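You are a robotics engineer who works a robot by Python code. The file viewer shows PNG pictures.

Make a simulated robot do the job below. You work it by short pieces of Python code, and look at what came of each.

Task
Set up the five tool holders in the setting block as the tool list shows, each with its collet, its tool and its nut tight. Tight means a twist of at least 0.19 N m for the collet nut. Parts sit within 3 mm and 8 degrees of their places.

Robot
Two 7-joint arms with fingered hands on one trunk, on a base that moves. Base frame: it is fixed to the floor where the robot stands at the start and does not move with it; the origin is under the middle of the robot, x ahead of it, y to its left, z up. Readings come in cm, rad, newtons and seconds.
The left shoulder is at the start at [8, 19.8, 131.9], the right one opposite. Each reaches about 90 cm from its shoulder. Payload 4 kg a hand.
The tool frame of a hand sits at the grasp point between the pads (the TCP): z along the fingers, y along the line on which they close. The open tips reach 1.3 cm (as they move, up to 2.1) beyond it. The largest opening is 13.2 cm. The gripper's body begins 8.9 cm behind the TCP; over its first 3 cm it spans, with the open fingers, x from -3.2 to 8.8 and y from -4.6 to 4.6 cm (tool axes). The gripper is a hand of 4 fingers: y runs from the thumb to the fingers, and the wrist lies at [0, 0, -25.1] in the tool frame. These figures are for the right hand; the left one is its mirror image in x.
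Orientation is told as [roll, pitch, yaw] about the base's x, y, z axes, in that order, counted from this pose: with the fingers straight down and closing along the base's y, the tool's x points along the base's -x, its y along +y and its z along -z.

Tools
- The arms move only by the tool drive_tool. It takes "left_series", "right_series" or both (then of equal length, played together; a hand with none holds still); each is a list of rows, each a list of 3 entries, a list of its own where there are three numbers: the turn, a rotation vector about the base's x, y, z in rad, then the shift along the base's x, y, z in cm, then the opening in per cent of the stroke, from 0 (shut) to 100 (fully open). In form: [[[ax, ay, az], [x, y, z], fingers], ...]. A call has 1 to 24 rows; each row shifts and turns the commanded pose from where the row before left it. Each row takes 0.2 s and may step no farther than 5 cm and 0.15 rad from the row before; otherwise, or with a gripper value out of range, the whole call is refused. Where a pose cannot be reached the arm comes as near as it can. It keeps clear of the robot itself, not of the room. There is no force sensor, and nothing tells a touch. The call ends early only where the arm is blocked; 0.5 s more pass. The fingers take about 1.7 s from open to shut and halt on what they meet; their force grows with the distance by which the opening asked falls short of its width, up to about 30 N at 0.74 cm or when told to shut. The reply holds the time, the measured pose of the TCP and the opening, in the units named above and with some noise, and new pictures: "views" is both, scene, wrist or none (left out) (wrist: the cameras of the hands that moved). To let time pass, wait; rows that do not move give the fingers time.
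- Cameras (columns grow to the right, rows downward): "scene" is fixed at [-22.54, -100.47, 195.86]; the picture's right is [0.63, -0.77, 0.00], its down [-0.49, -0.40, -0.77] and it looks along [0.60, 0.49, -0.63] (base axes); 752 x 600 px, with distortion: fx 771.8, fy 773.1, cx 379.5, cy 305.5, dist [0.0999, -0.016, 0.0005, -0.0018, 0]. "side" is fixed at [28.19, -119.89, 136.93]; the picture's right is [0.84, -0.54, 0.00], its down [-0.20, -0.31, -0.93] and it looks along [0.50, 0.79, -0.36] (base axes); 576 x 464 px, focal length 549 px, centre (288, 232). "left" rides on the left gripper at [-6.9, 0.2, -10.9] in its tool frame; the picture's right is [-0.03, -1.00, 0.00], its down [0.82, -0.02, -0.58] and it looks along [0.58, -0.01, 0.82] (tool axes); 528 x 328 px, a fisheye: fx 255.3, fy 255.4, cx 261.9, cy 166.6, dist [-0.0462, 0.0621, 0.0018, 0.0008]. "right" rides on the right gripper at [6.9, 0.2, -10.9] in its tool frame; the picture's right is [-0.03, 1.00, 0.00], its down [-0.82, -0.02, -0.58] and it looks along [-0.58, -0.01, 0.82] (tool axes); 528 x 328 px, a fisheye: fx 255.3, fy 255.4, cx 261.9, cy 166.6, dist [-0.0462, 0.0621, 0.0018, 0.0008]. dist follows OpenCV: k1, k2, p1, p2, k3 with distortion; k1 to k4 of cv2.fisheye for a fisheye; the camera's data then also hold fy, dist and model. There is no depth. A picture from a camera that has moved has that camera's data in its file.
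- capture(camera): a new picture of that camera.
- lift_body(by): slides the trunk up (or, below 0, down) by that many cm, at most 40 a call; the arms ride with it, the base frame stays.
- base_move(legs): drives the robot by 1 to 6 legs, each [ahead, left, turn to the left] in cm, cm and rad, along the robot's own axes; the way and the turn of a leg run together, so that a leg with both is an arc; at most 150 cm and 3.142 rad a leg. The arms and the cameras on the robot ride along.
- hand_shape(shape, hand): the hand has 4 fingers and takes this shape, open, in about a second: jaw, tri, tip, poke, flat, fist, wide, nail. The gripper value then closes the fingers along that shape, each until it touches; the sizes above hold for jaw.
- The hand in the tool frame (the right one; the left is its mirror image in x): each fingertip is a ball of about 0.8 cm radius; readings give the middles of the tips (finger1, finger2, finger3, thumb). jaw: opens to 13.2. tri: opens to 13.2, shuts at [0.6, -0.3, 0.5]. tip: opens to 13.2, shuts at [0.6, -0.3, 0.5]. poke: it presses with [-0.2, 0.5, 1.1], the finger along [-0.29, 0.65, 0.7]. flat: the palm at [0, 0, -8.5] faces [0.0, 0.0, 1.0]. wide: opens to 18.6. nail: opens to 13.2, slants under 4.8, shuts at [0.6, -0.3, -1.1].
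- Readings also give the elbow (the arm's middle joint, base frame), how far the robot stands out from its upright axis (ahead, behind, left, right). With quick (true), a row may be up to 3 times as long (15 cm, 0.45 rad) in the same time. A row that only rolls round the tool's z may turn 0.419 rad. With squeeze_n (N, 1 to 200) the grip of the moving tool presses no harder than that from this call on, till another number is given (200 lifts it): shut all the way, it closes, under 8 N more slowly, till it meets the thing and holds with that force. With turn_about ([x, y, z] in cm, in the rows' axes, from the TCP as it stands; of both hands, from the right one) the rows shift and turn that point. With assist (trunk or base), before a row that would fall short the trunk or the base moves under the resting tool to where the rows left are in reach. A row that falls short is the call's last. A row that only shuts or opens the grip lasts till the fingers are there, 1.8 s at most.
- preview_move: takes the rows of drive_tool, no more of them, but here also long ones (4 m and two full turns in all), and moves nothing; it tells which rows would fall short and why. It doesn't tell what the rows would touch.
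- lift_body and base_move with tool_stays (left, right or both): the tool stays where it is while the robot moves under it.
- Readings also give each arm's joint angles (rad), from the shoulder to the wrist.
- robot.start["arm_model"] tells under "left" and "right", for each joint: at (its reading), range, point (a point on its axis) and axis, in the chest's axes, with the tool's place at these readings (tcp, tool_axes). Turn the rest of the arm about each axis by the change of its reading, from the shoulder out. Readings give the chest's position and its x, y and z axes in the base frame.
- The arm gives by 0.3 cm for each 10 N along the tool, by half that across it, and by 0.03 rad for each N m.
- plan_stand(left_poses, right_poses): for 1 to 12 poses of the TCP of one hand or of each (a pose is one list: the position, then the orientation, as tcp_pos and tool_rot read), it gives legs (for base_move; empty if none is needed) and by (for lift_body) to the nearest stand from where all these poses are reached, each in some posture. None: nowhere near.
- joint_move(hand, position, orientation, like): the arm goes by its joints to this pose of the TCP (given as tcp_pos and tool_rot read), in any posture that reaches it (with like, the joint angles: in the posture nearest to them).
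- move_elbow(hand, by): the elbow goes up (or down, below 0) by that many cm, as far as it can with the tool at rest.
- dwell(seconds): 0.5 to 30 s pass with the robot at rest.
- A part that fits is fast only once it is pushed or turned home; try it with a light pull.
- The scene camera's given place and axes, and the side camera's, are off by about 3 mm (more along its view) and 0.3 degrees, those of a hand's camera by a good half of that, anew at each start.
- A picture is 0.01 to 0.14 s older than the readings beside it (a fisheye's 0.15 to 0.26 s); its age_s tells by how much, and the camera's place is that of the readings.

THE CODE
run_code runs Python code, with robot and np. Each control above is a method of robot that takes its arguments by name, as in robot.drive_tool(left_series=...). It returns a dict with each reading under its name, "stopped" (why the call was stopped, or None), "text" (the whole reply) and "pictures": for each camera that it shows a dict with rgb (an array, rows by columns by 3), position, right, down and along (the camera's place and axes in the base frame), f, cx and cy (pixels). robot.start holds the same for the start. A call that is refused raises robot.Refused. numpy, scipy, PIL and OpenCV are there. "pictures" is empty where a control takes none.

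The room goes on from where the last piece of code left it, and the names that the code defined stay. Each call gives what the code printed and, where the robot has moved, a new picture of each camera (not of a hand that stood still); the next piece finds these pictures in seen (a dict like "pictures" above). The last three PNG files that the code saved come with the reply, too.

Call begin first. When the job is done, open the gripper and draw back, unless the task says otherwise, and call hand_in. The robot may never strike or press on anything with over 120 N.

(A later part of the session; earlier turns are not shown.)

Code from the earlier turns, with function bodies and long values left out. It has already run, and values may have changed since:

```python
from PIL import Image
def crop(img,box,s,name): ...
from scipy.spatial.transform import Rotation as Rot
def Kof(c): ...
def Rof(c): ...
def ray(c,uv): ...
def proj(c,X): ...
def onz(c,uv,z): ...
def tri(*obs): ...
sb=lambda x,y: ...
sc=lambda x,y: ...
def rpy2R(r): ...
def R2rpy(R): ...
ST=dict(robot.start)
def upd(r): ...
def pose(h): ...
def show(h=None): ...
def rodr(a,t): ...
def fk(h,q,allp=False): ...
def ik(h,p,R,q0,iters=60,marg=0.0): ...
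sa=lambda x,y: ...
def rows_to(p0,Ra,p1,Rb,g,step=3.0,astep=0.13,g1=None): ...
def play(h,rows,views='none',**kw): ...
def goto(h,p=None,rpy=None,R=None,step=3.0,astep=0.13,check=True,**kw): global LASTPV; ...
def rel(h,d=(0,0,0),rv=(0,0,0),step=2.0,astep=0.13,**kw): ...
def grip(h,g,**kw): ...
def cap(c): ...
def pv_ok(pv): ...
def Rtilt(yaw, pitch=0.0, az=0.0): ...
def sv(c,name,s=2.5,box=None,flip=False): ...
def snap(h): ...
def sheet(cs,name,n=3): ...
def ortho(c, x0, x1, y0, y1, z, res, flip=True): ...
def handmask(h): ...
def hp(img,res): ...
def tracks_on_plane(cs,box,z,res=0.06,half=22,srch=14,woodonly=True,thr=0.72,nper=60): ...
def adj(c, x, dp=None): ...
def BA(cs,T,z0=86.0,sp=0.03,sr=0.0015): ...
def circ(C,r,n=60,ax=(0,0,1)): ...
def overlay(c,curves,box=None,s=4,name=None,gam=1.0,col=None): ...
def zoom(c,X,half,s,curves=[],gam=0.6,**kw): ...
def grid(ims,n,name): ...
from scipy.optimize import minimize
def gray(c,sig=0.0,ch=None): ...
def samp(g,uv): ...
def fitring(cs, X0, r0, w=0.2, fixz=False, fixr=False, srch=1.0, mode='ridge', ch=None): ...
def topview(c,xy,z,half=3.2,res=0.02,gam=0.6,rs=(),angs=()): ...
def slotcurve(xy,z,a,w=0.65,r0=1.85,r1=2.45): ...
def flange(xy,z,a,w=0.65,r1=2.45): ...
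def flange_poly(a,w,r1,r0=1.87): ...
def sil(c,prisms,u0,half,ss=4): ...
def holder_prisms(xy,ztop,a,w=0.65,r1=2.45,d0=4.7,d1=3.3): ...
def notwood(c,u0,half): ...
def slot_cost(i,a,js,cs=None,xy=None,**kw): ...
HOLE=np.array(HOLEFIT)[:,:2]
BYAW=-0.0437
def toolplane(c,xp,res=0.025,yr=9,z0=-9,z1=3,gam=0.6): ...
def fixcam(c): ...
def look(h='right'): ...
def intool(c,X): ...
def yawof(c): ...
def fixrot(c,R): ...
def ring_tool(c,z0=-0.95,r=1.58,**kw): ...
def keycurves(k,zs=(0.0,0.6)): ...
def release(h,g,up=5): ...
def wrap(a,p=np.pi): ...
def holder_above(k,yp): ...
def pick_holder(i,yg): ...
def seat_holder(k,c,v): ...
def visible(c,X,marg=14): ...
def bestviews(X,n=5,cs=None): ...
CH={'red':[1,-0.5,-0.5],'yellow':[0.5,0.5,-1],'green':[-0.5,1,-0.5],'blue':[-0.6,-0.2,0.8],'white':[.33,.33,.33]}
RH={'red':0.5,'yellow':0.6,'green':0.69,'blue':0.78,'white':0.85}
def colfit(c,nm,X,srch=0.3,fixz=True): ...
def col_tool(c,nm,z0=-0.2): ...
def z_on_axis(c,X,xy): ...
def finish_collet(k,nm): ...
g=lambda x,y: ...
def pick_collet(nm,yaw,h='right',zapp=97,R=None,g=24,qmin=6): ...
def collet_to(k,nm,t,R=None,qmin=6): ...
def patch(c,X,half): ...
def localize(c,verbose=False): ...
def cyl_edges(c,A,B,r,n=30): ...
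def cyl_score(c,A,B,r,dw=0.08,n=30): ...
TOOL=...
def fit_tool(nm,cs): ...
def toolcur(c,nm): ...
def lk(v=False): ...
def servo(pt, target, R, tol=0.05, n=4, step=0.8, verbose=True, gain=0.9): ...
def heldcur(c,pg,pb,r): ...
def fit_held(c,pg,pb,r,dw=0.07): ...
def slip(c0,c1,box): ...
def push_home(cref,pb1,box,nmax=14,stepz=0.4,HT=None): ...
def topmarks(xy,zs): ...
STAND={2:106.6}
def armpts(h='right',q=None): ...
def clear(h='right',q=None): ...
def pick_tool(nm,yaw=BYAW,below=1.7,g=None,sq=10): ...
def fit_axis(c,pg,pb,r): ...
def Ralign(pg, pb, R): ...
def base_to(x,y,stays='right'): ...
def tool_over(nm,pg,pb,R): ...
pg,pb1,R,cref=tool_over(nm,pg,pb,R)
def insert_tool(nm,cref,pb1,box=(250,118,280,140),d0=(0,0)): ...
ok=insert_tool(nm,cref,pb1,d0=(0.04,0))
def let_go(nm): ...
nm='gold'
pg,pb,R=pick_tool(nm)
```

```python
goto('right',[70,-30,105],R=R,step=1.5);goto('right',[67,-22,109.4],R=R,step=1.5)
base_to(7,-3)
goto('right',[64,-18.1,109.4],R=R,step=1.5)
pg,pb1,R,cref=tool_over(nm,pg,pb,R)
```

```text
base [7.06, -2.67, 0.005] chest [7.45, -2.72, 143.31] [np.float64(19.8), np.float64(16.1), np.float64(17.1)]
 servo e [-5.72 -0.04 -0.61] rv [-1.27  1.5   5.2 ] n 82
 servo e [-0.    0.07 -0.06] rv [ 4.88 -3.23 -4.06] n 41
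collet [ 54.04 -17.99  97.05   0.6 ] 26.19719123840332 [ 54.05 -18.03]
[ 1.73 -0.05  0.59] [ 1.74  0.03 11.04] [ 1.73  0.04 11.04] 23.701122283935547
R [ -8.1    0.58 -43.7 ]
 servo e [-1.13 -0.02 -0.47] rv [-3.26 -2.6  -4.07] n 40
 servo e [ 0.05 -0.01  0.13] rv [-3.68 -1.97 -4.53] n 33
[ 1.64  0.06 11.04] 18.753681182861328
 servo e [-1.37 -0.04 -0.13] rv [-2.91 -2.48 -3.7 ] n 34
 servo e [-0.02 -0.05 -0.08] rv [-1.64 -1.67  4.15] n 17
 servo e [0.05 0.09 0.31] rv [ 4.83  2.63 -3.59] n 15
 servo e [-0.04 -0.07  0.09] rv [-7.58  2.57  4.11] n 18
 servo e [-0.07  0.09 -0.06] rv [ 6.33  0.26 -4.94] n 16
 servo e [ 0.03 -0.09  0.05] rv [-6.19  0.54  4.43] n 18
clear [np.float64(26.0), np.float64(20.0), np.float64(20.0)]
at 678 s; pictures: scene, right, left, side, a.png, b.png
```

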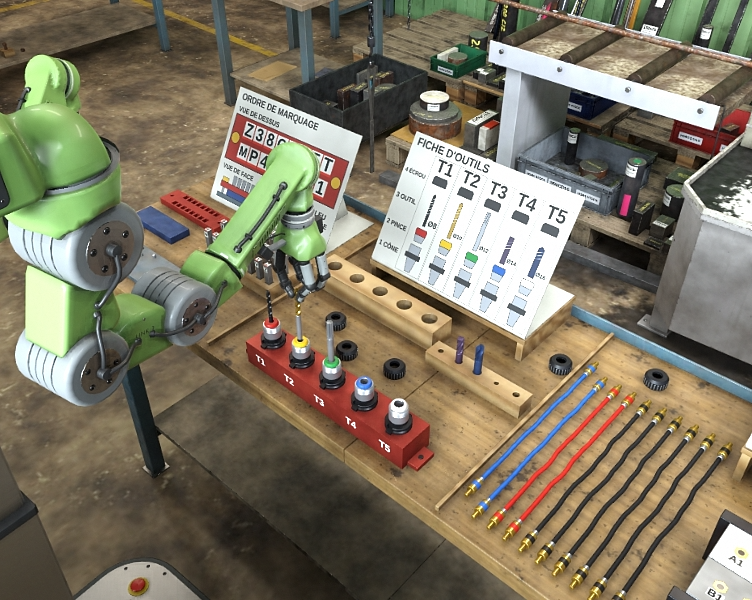

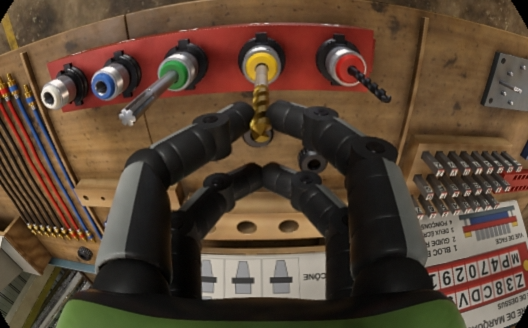

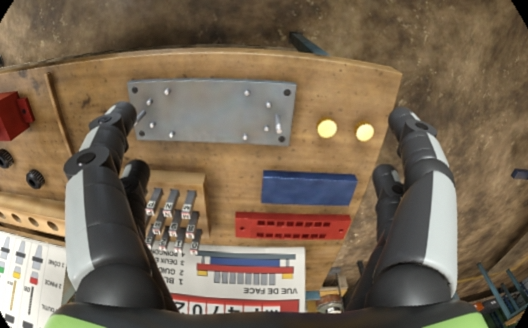

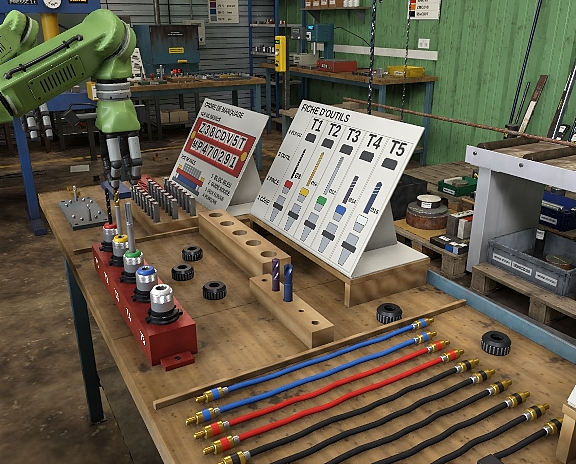

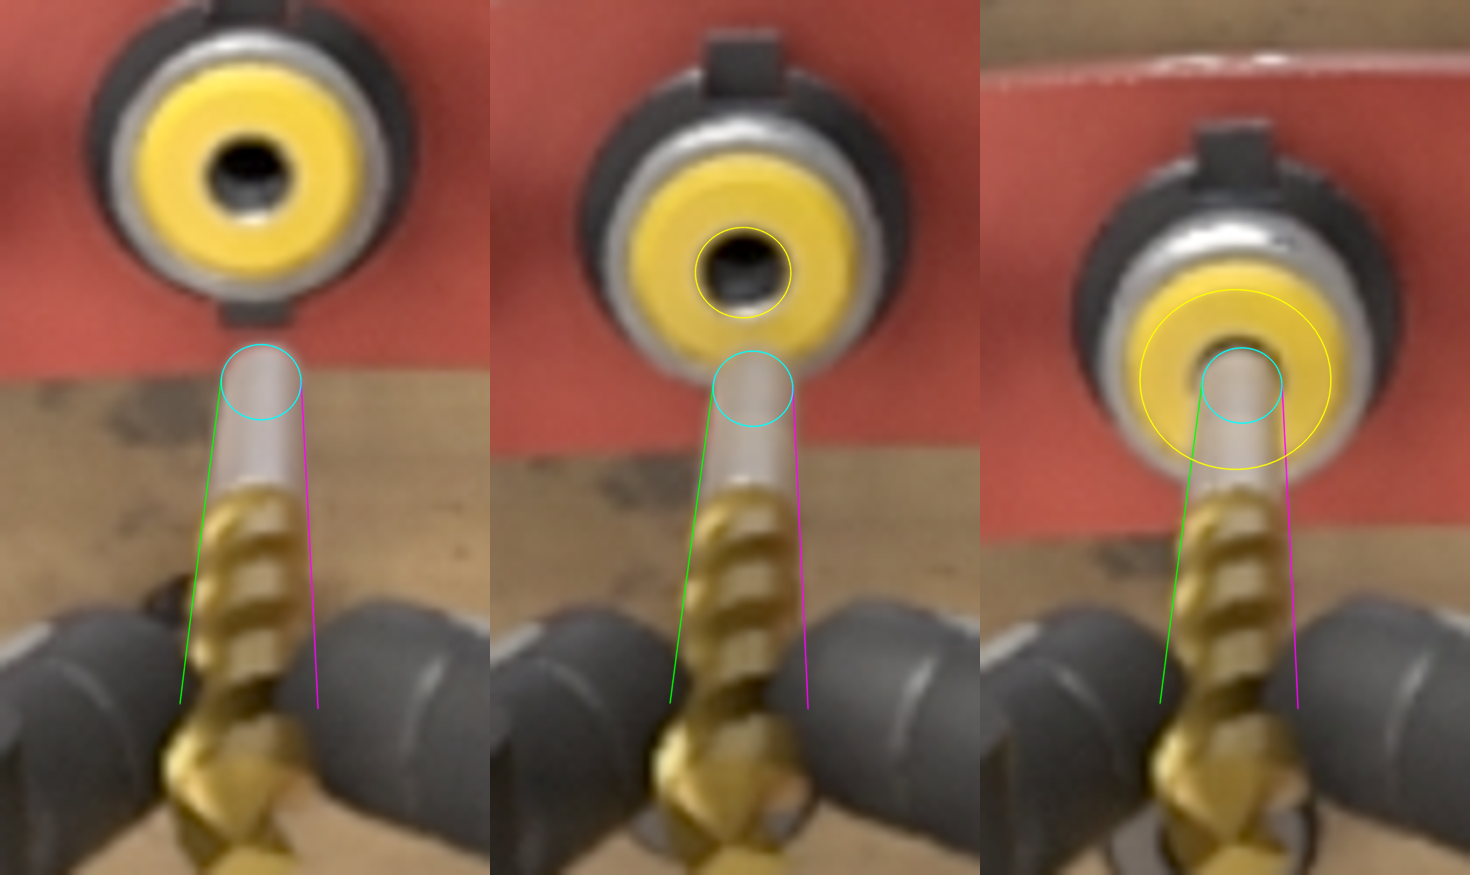

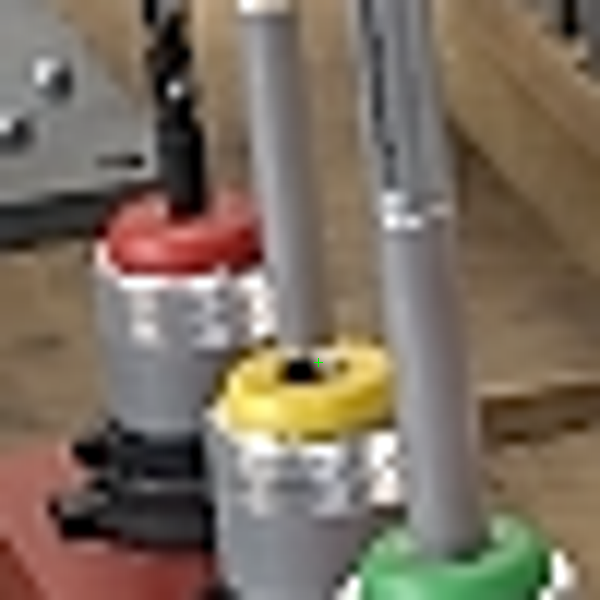

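```python
def servo(pt,target,R,tol=0.05,n=4,step=0.8,verbose=True,gain=0.8):
    for it in range(n):
        c=lk();X=c['tcp']+c['Rt']@pt;e=np.array(target)-X;rv=fixrot(c,R)
        if verbose: print(' servo e',e,'rv',rv*1000,'n',c['nloc'])
        big=np.linalg.norm(rv)>0.012
        if np.linalg.norm(e[:2])<tol and abs(e[2])<2.5*tol and not big: break
        if it==n-1: break
        if big: d=(np.array(target)-R@pt)-c['tcp']
        else: d=e;rv=np.zeros(3)
        rel('right',d*(gain if np.linalg.norm(d)<0.4 else 1),rv=rv,step=step)
    return c
ok=insert_tool(nm,cref,pb1,box=(250,105,272,138),d0=(0.05,-0.06));print(ok)
```

```text
[ 54.08 -17.97  96.89] lag -0.01 (0, 0, 0.99) [1.8, 0.97, 0.48] [1.8, -1.0, 0.47]
[ 54.08 -17.92  96.42] lag 0.02 (0, 0, 0.98) [1.8, 0.97, 0.48] [1.8, -1.0, 0.47]
[ 54.08 -18.01  95.66] lag -0.04 (0, 0, 0.95) [1.8, 0.97, 0.48] [1.8, -1.0, 0.47]
[ 54.11 -17.96  94.91] lag 0.01 (0, 0, 0.92) [1.8, 0.97, 0.48] [1.8, -1.0, 0.47]
[ 54.04 -17.9   94.18] lag -0.03 (0, 0, 0.92) [1.8, 0.97, 0.48] [1.8, -1.0, 0.47]
[ 54.04 -17.94  93.92] lag 0.06 (0, 0, 0.92) [1.8, 0.97, 0.48] [1.8, -1.0, 0.47]
[ 54.08 -17.99  93.6 ] lag 0.03 (0, 0, 0.92) [1.8, 0.97, 0.48] [1.8, -1.0, 0.47]
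[ 54.1  -17.94  93.5 ] lag 0.23 (0, 1, 0.93) [1.8, 0.97, 0.48] [1.8, -1.0, 0.47]
[ 54.04 -17.95  93.36] lag 0.39 (0, 4, 0.86) [1.8, 0.97, 0.48] [1.8, -1.0, 0.47]
True
at 690 s; pictures: scene, right, side, a.png
```

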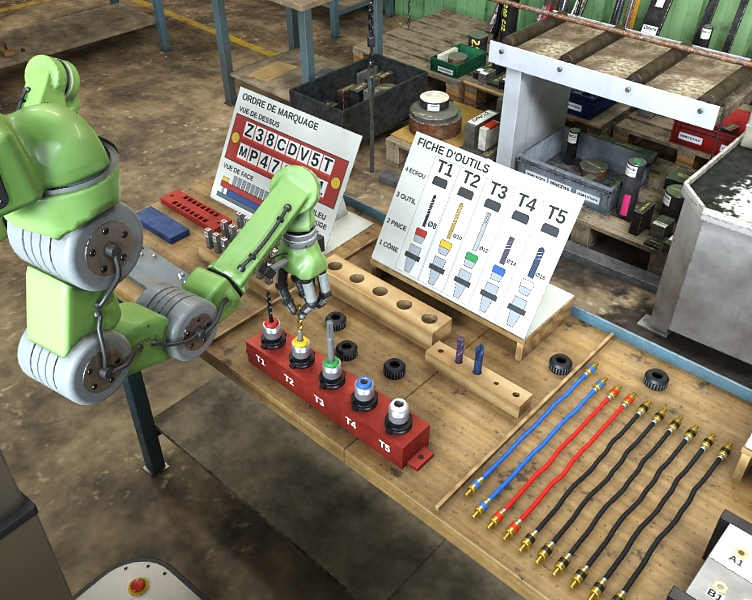

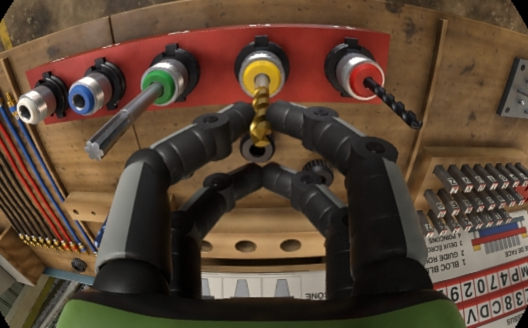

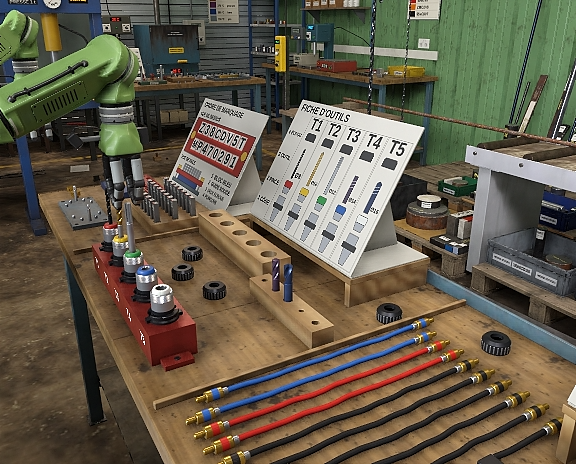

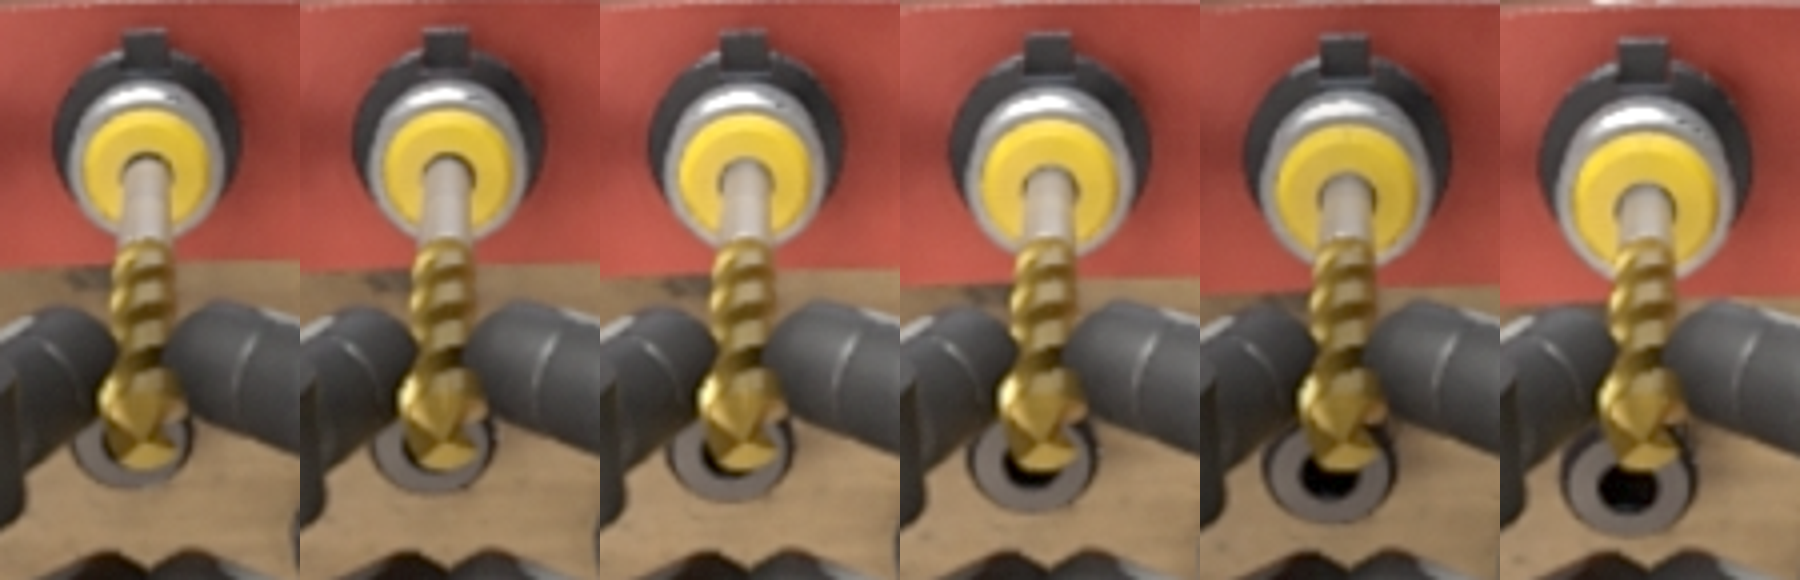

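```python
let_go(nm)
goto('right',[68,-35,108.5]);base_to(15,-19)
nm='blue';pg,pb,R=pick_tool(nm,yaw=-0.7,below=2.0)
```

```text
goto err [-0.06  0.09 -0.42]
base [14.91, -19.06, 0.002] chest [15.12, -18.96, 143.32] [np.float64(19.0), np.float64(15.9), np.float64(16.9)]
 servo e [-0.    0.06 -5.39] rv [-1.17  1.72  1.02] n 14
 servo e [-0.08  0.04 -0.07] rv [-1.75  1.04  1.32] n 14
tool still there? 25.345158 9.394816 10.594988
 servo e [-0.09  0.03 -3.68] rv [-1.76  1.02  1.07] n 14
 servo e [ 0.07 -0.02 -0.02] rv [-2.12  1.49  1.14] n 13
 servo e [ 0.07 -0.02 -0.02] rv [-2.1   1.42  1.06] n 13
 servo e [-0.03  0.04  0.05] rv [-1.72  1.53  1.21] n 13
clear [np.float64(15.0), np.float64(14.4), np.float64(15.5)]
0.86 [[1.78, 1.29, 0.48], [-1.8, 0.57, 0.46], [-1.78, -0.64, 0.42], [1.78, -1.43, 0.46]] [1.83 0.01 0.45] [ 1.83 -0.01  8.1 ]
0.86 [[1.78, 1.29, 0.48], [-1.84, 0.52, 0.42], [-1.78, -0.64, 0.42], [1.78, -1.43, 0.46]]
at 721 s; pictures: scene, right, left, side, c.png, a.png
```

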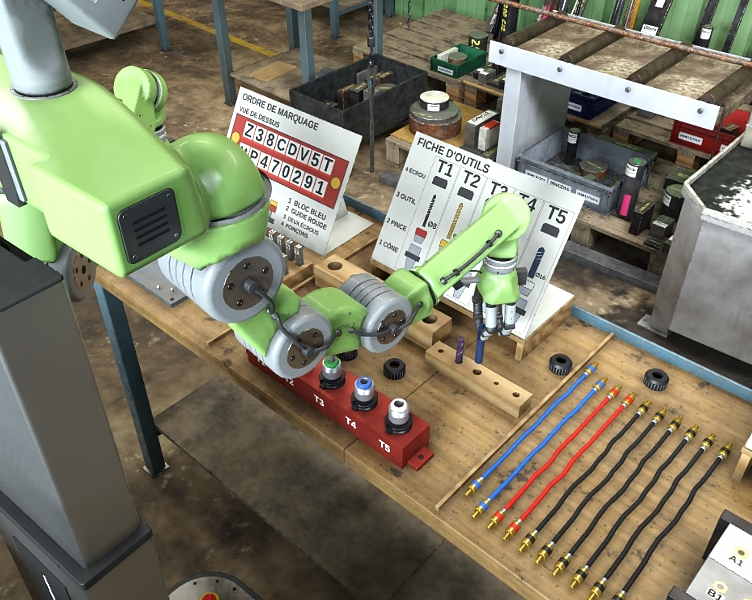

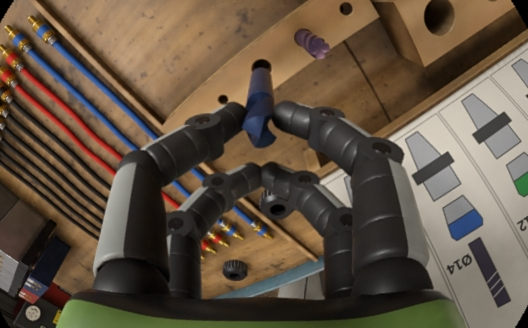

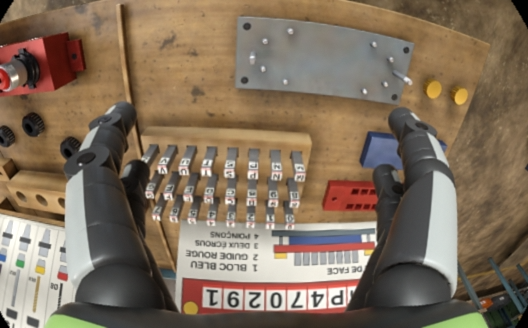

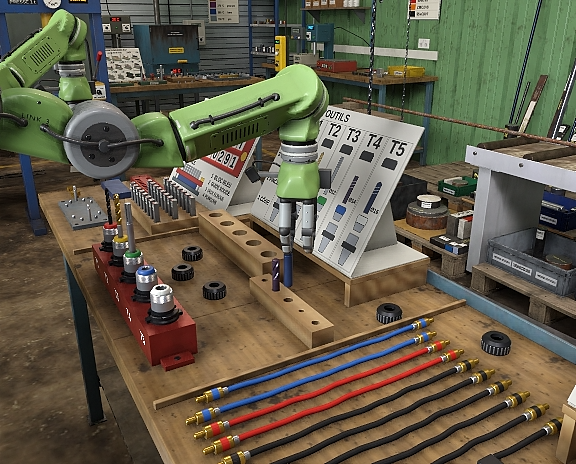

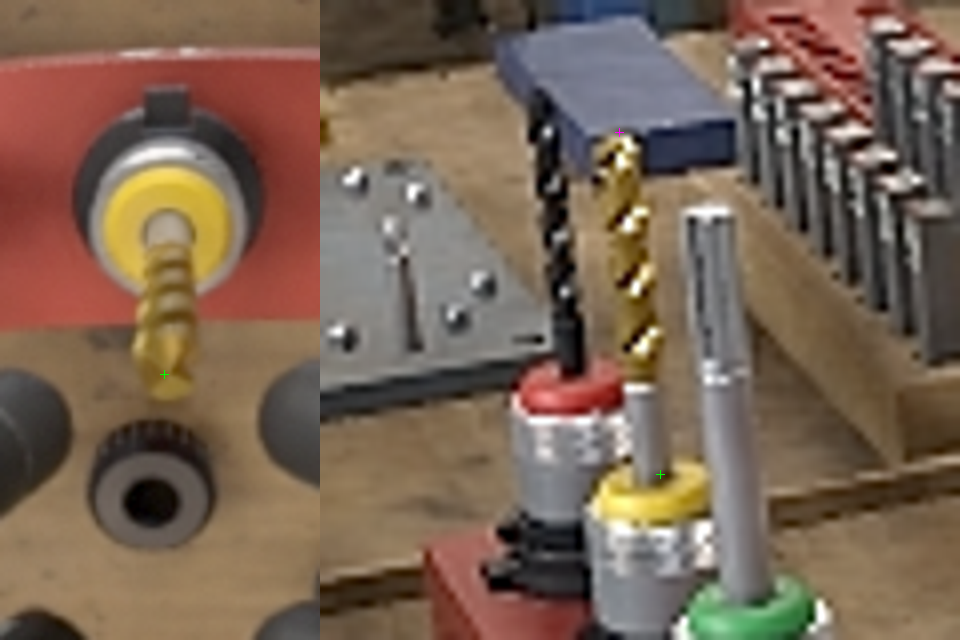

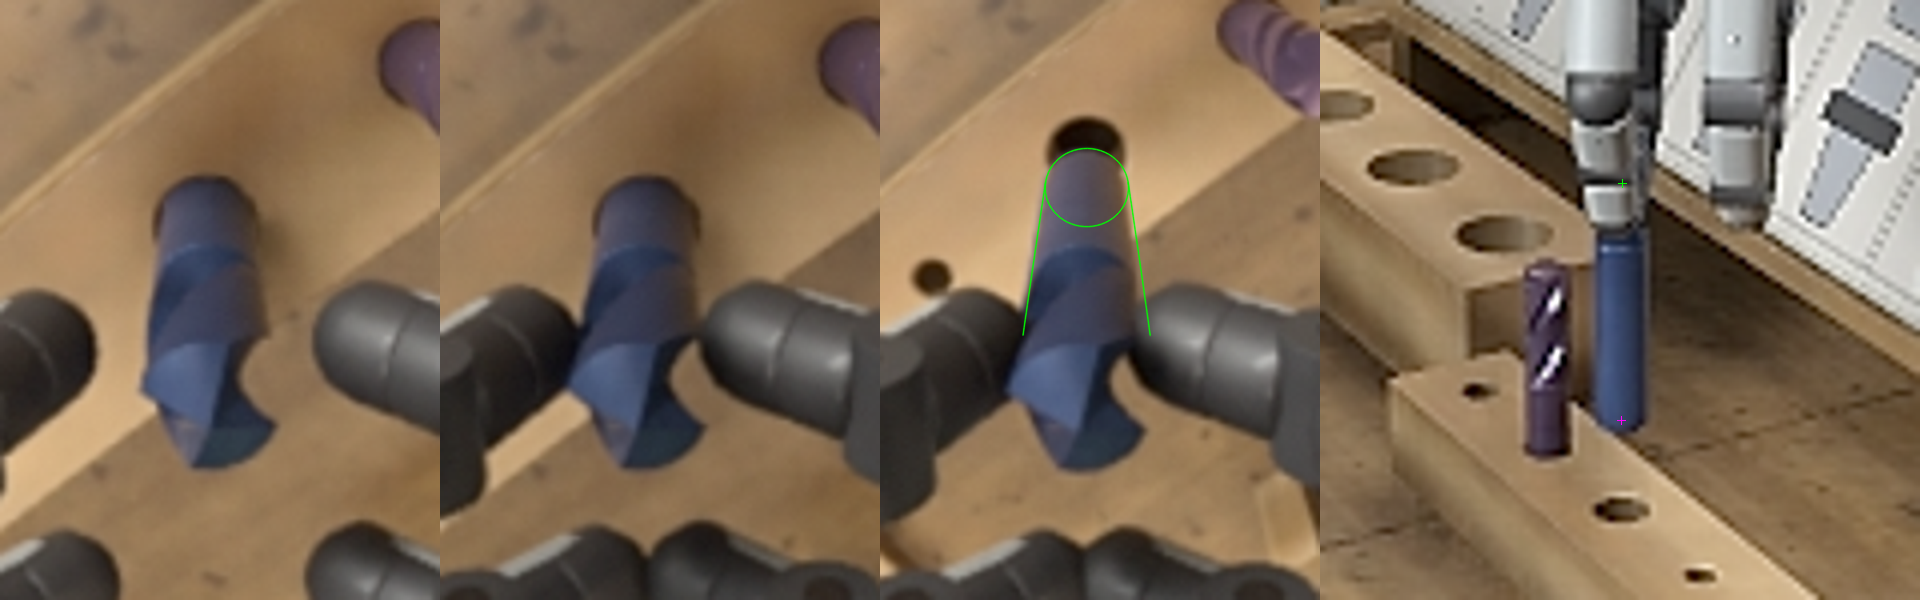

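```python
rel('right',[-2,-0.5,5],step=1.2)
R=rpy2R([0,0,BYAW])
goto('right',[66,-44,106.5],R=R,step=1.5)
base_to(10,-19)
pg,pb1,R,cref=tool_over(nm,pg,pb,R)
```

```text
base [9.86, -18.92, 0.001] chest [10.19, -19.09, 143.04] [np.float64(21.1), np.float64(18.3), np.float64(19.3)]
 servo e [-8.93  0.73 -0.45] rv [ 3.53 -0.18  2.8 ] n 92
 servo e [ 0.04  0.05 -0.08] rv [ 3.48 -1.91  2.53] n 34
collet [ 52.91 -43.14  97.05   0.85] 36.09701919555664 [ 52.94 -43.2 ]
[ 1.83 -0.08  0.45] [1.83 0.04 8.1 ] [1.82 0.04 8.1 ] 18.343563079833984
R [-15.63   2.1  -43.72]
 servo e [-0.79  0.03 -0.46] rv [-11.9    0.56   2.65] n 34
 servo e [ 0.02 -0.01  0.04] rv [ 0.35 -0.09  2.31] n 26
[1.78 0.05 8.1 ] 21.51491928100586
 servo e [-1.68 -0.02 -0.11] rv [ 0.45 -0.33  2.21] n 25
 servo e [-0.03 -0.02 -0.07] rv [-0.39  0.18  2.02] n 17
clear [np.float64(27.3), np.float64(21.5), np.float64(21.3)]
at 732 s; pictures: scene, right, left, side, a.png, b.png
```

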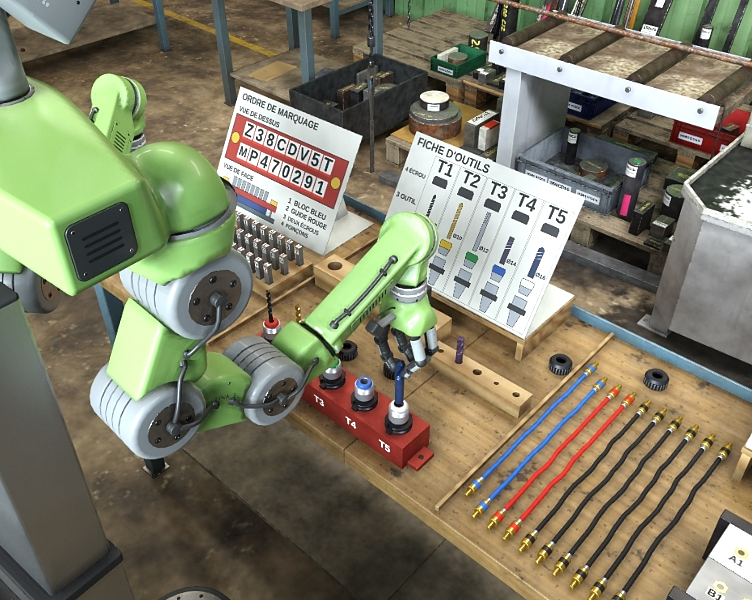

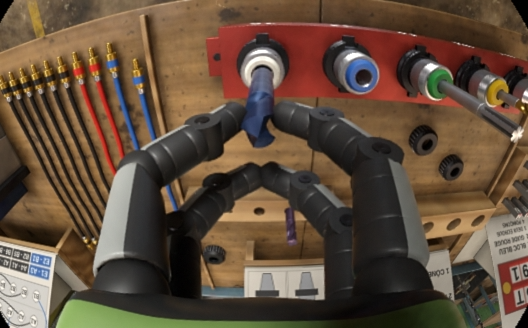

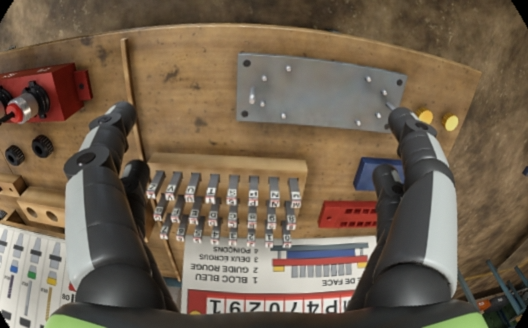

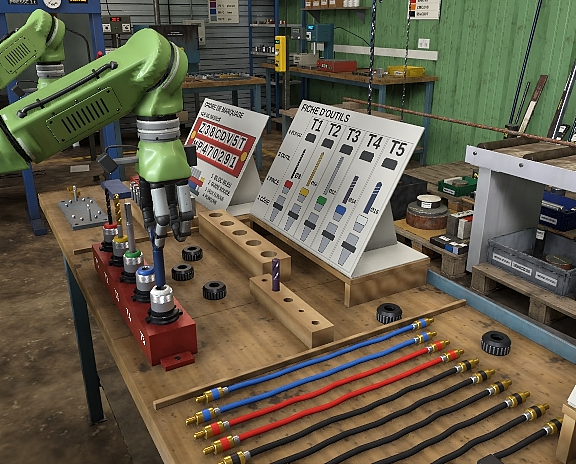

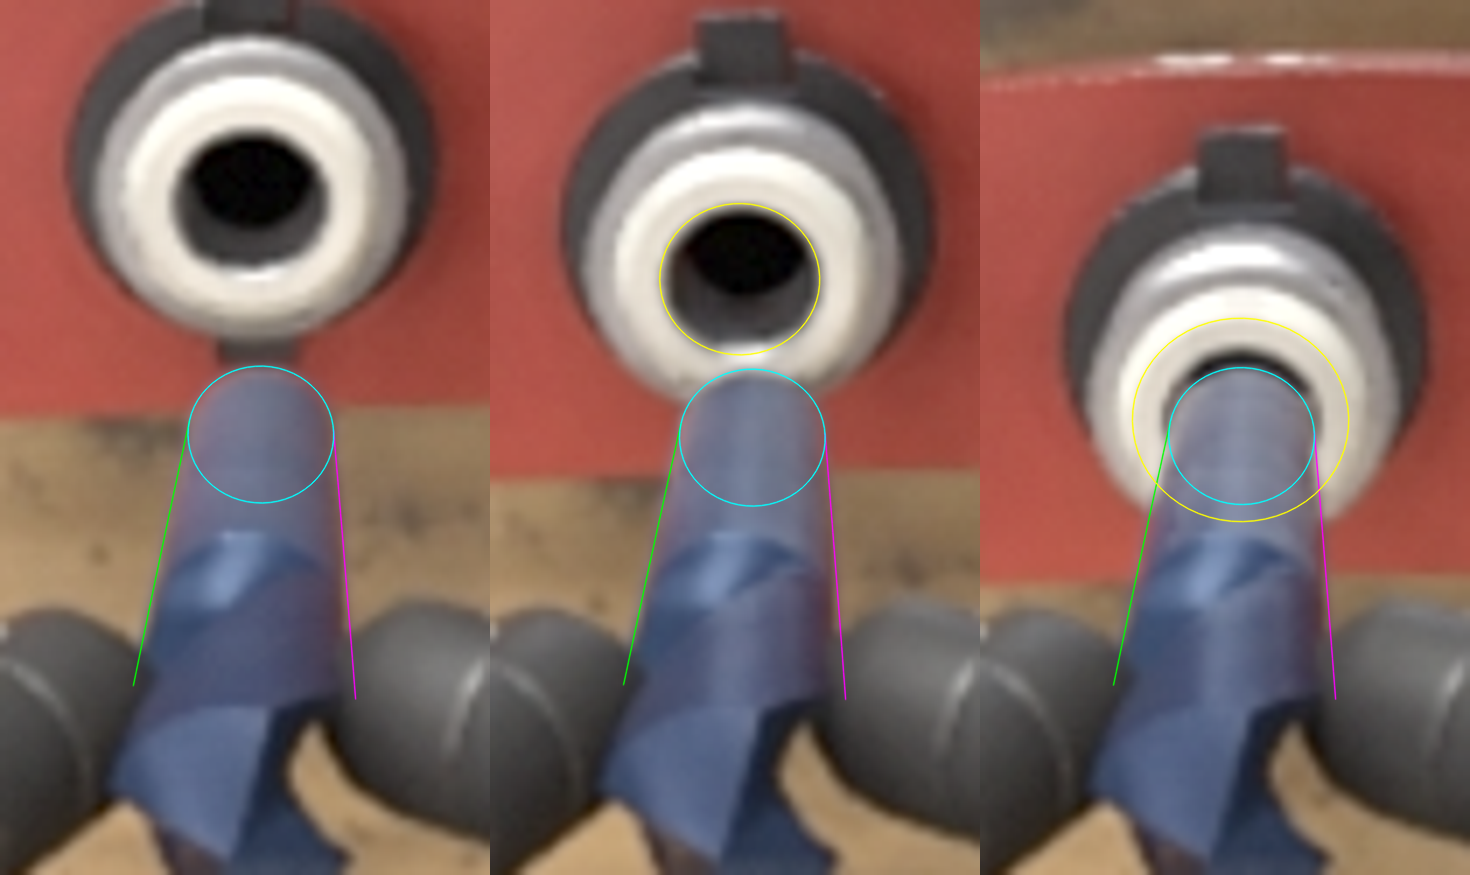

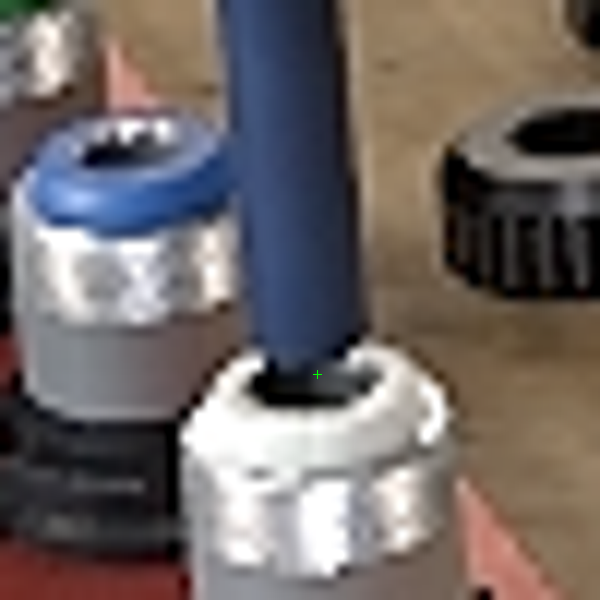

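```python
ok=insert_tool(nm,cref,pb1,box=(244,110,274,146));print(ok)
if ok:
    let_go(nm);base_to(15,-19)
    nm='purple';pg,pb,R=pick_tool(nm,below=1.5)
```

```text
[ 52.92 -43.12  97.02] lag 0.0 (0, 0, 1.0) [1.79, 1.2, 0.46] [1.78, -1.43, 0.46]
[ 52.94 -43.16  96.43] lag -0.09 (0, 0, 0.99) [1.79, 1.2, 0.46] [1.78, -1.43, 0.46]
[ 52.92 -43.17  95.69] lag -0.13 (0, 0, 0.99) [1.79, 1.2, 0.46] [1.78, -1.43, 0.46]
[ 52.9  -43.09  94.91] lag -0.11 (0, 0, 0.98) [1.79, 1.2, 0.46] [1.78, -1.43, 0.46]
[ 52.91 -43.14  94.19] lag -0.13 (0, 0, 0.98) [1.79, 1.2, 0.46] [1.78, -1.43, 0.46]
[ 52.94 -43.11  93.87] lag -0.02 (0, 0, 0.98) [1.79, 1.2, 0.46] [1.78, -1.43, 0.46]
[ 52.97 -43.17  93.63] lag 0.04 (0, 0, 0.97) [1.79, 1.2, 0.46] [1.78, -1.43, 0.46]
[ 52.98 -43.12  93.5 ] lag 0.21 (0, 1, 0.97) [1.71, 1.12, 0.37] [1.87, -1.36, 0.56]
[ 52.97 -43.14  93.42] lag 0.43 (-1, 2, 0.96) [1.71, 1.12, 0.37] [1.87, -1.36, 0.56]
True
base [15.15, -19.3, -0.005] chest [15.54, -19.07, 143.0] [np.float64(18.7), np.float64(15.9), np.float64(16.9)]
 servo e [ 0.01  0.05 -6.39] rv [-2.77 -1.82  1.44] n 54
 servo e [ 0.08 -0.    0.06] rv [-2.35 -0.07  1.3 ] n 55
tool still there? 28.50108 7.852333 4.444254
 servo e [ 0.07  0.   -3.04] rv [-2.63  0.15  1.5 ] n 57
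 servo e [-0.08 -0.08  0.03] rv [-1.41 -0.84  1.39] n 42
 servo e [-0.05  0.01  0.03] rv [-1.92 -0.64  1.76] n 45
clear [np.float64(10.5), np.float64(8.5), np.float64(9.5)]
0.55 [[1.74, 1.23, 0.43], [-1.85, 0.67, 0.42], [-1.79, -0.44, 0.49], [1.97, -1.21, 0.51]] [1.77 0.02 0.43] [1.76 0.   7.68]
0.54 [[1.74, 1.23, 0.43], [-1.85, 0.67, 0.42], [-1.79, -0.44, 0.49], [1.97, -1.21, 0.51]]
at 766 s; pictures: scene, right, left, side, c.png, a.png
```

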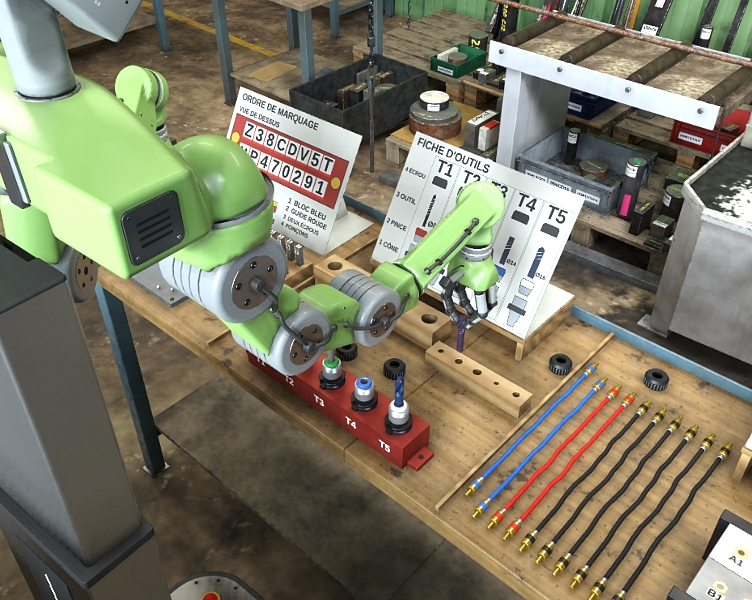

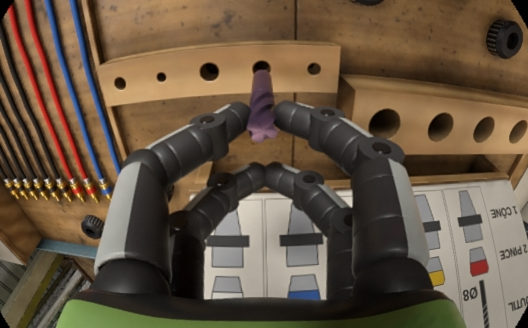

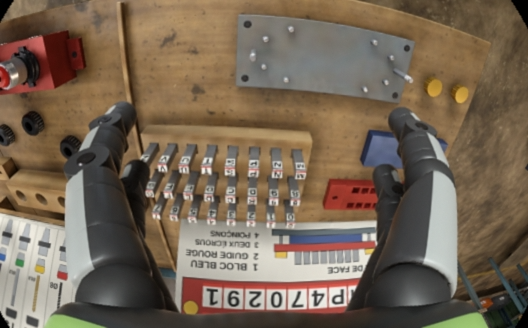

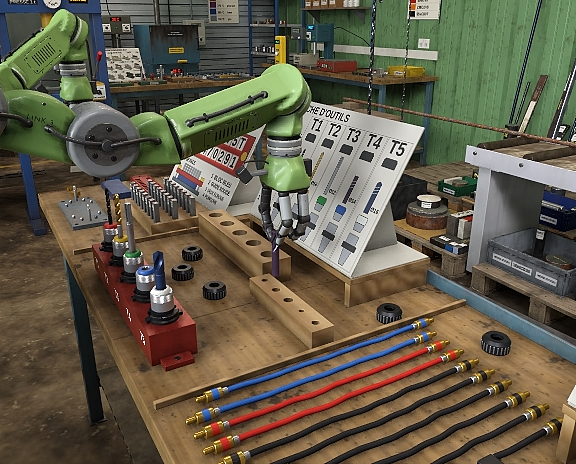

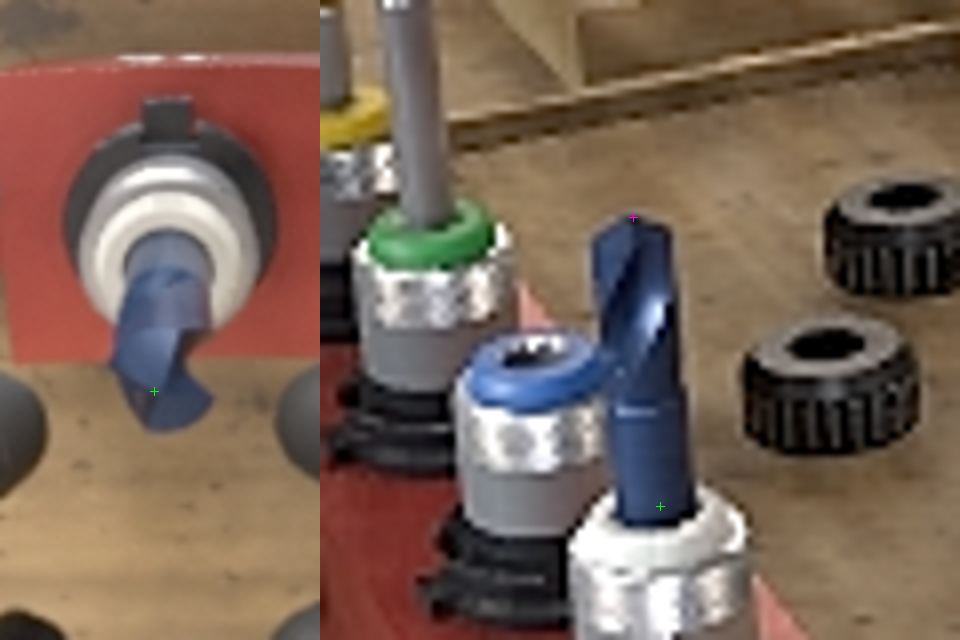

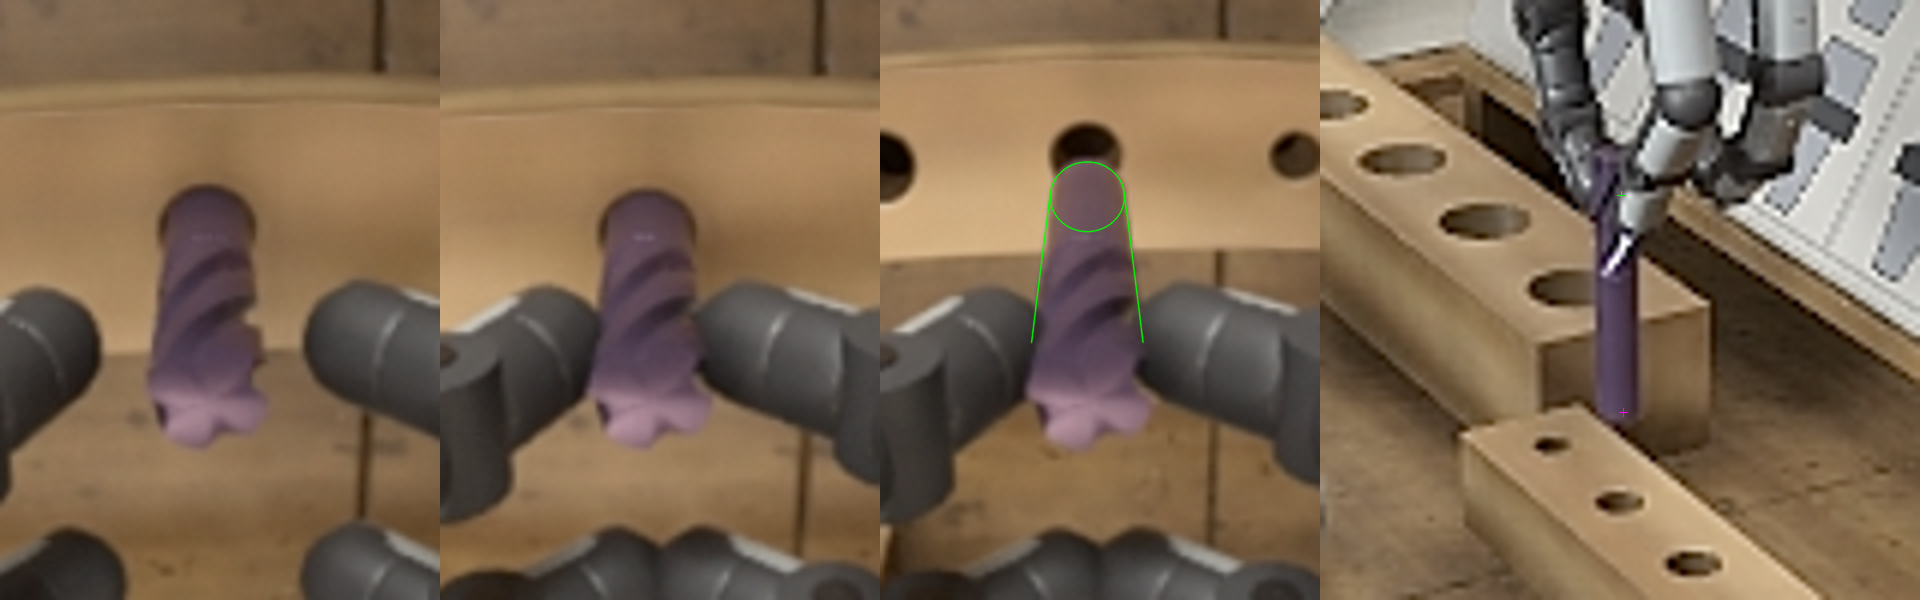

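```python
goto('right',[72,-39,106],R=R,step=1.5);goto('right',[65,-35.2,106],R=R,step=1.5)
base_to(10,-17)
pg,pb1,R,cref=tool_over(nm,pg,pb,R)
```

```text
base [9.68, -16.66, 0.003] chest [10.28, -16.85, 142.9] [np.float64(18.2), np.float64(13.8), np.float64(14.8)]
 servo e [-7.54  0.29 -0.31] rv [ 3.2   1.8  -3.91] n 107
 servo e [-0.02  0.01 -0.08] rv [ 3.42  1.86 -4.13] n 35
collet [ 53.32 -34.78  97.05   0.81] 14.816763877868652 [ 53.31 -34.81]
[ 1.77 -0.01  0.43] [1.76 0.04 7.68] [1.84 0.04 7.68] 17.118038177490234
R [ -7.02 -10.09 -43.66]
 servo e [-0.8  -0.03 -0.5 ] rv [-3.8  -8.18 -3.71] n 35
 servo e [-0.03  0.03  0.03] rv [-3.86 -8.52 -4.14] n 23
[1.8  0.04 7.68] 16.14550018310547
 servo e [-1.64  0.03 -0.12] rv [-3.83 -8.82 -3.9 ] n 22
 servo e [ 0.04  0.   -0.06] rv [-4.42 -7.4  -3.21] n 10
clear [np.float64(25.0), np.float64(18.2), np.float64(17.4)]
at 778 s; pictures: scene, right, left, side, a.png, b.png
```

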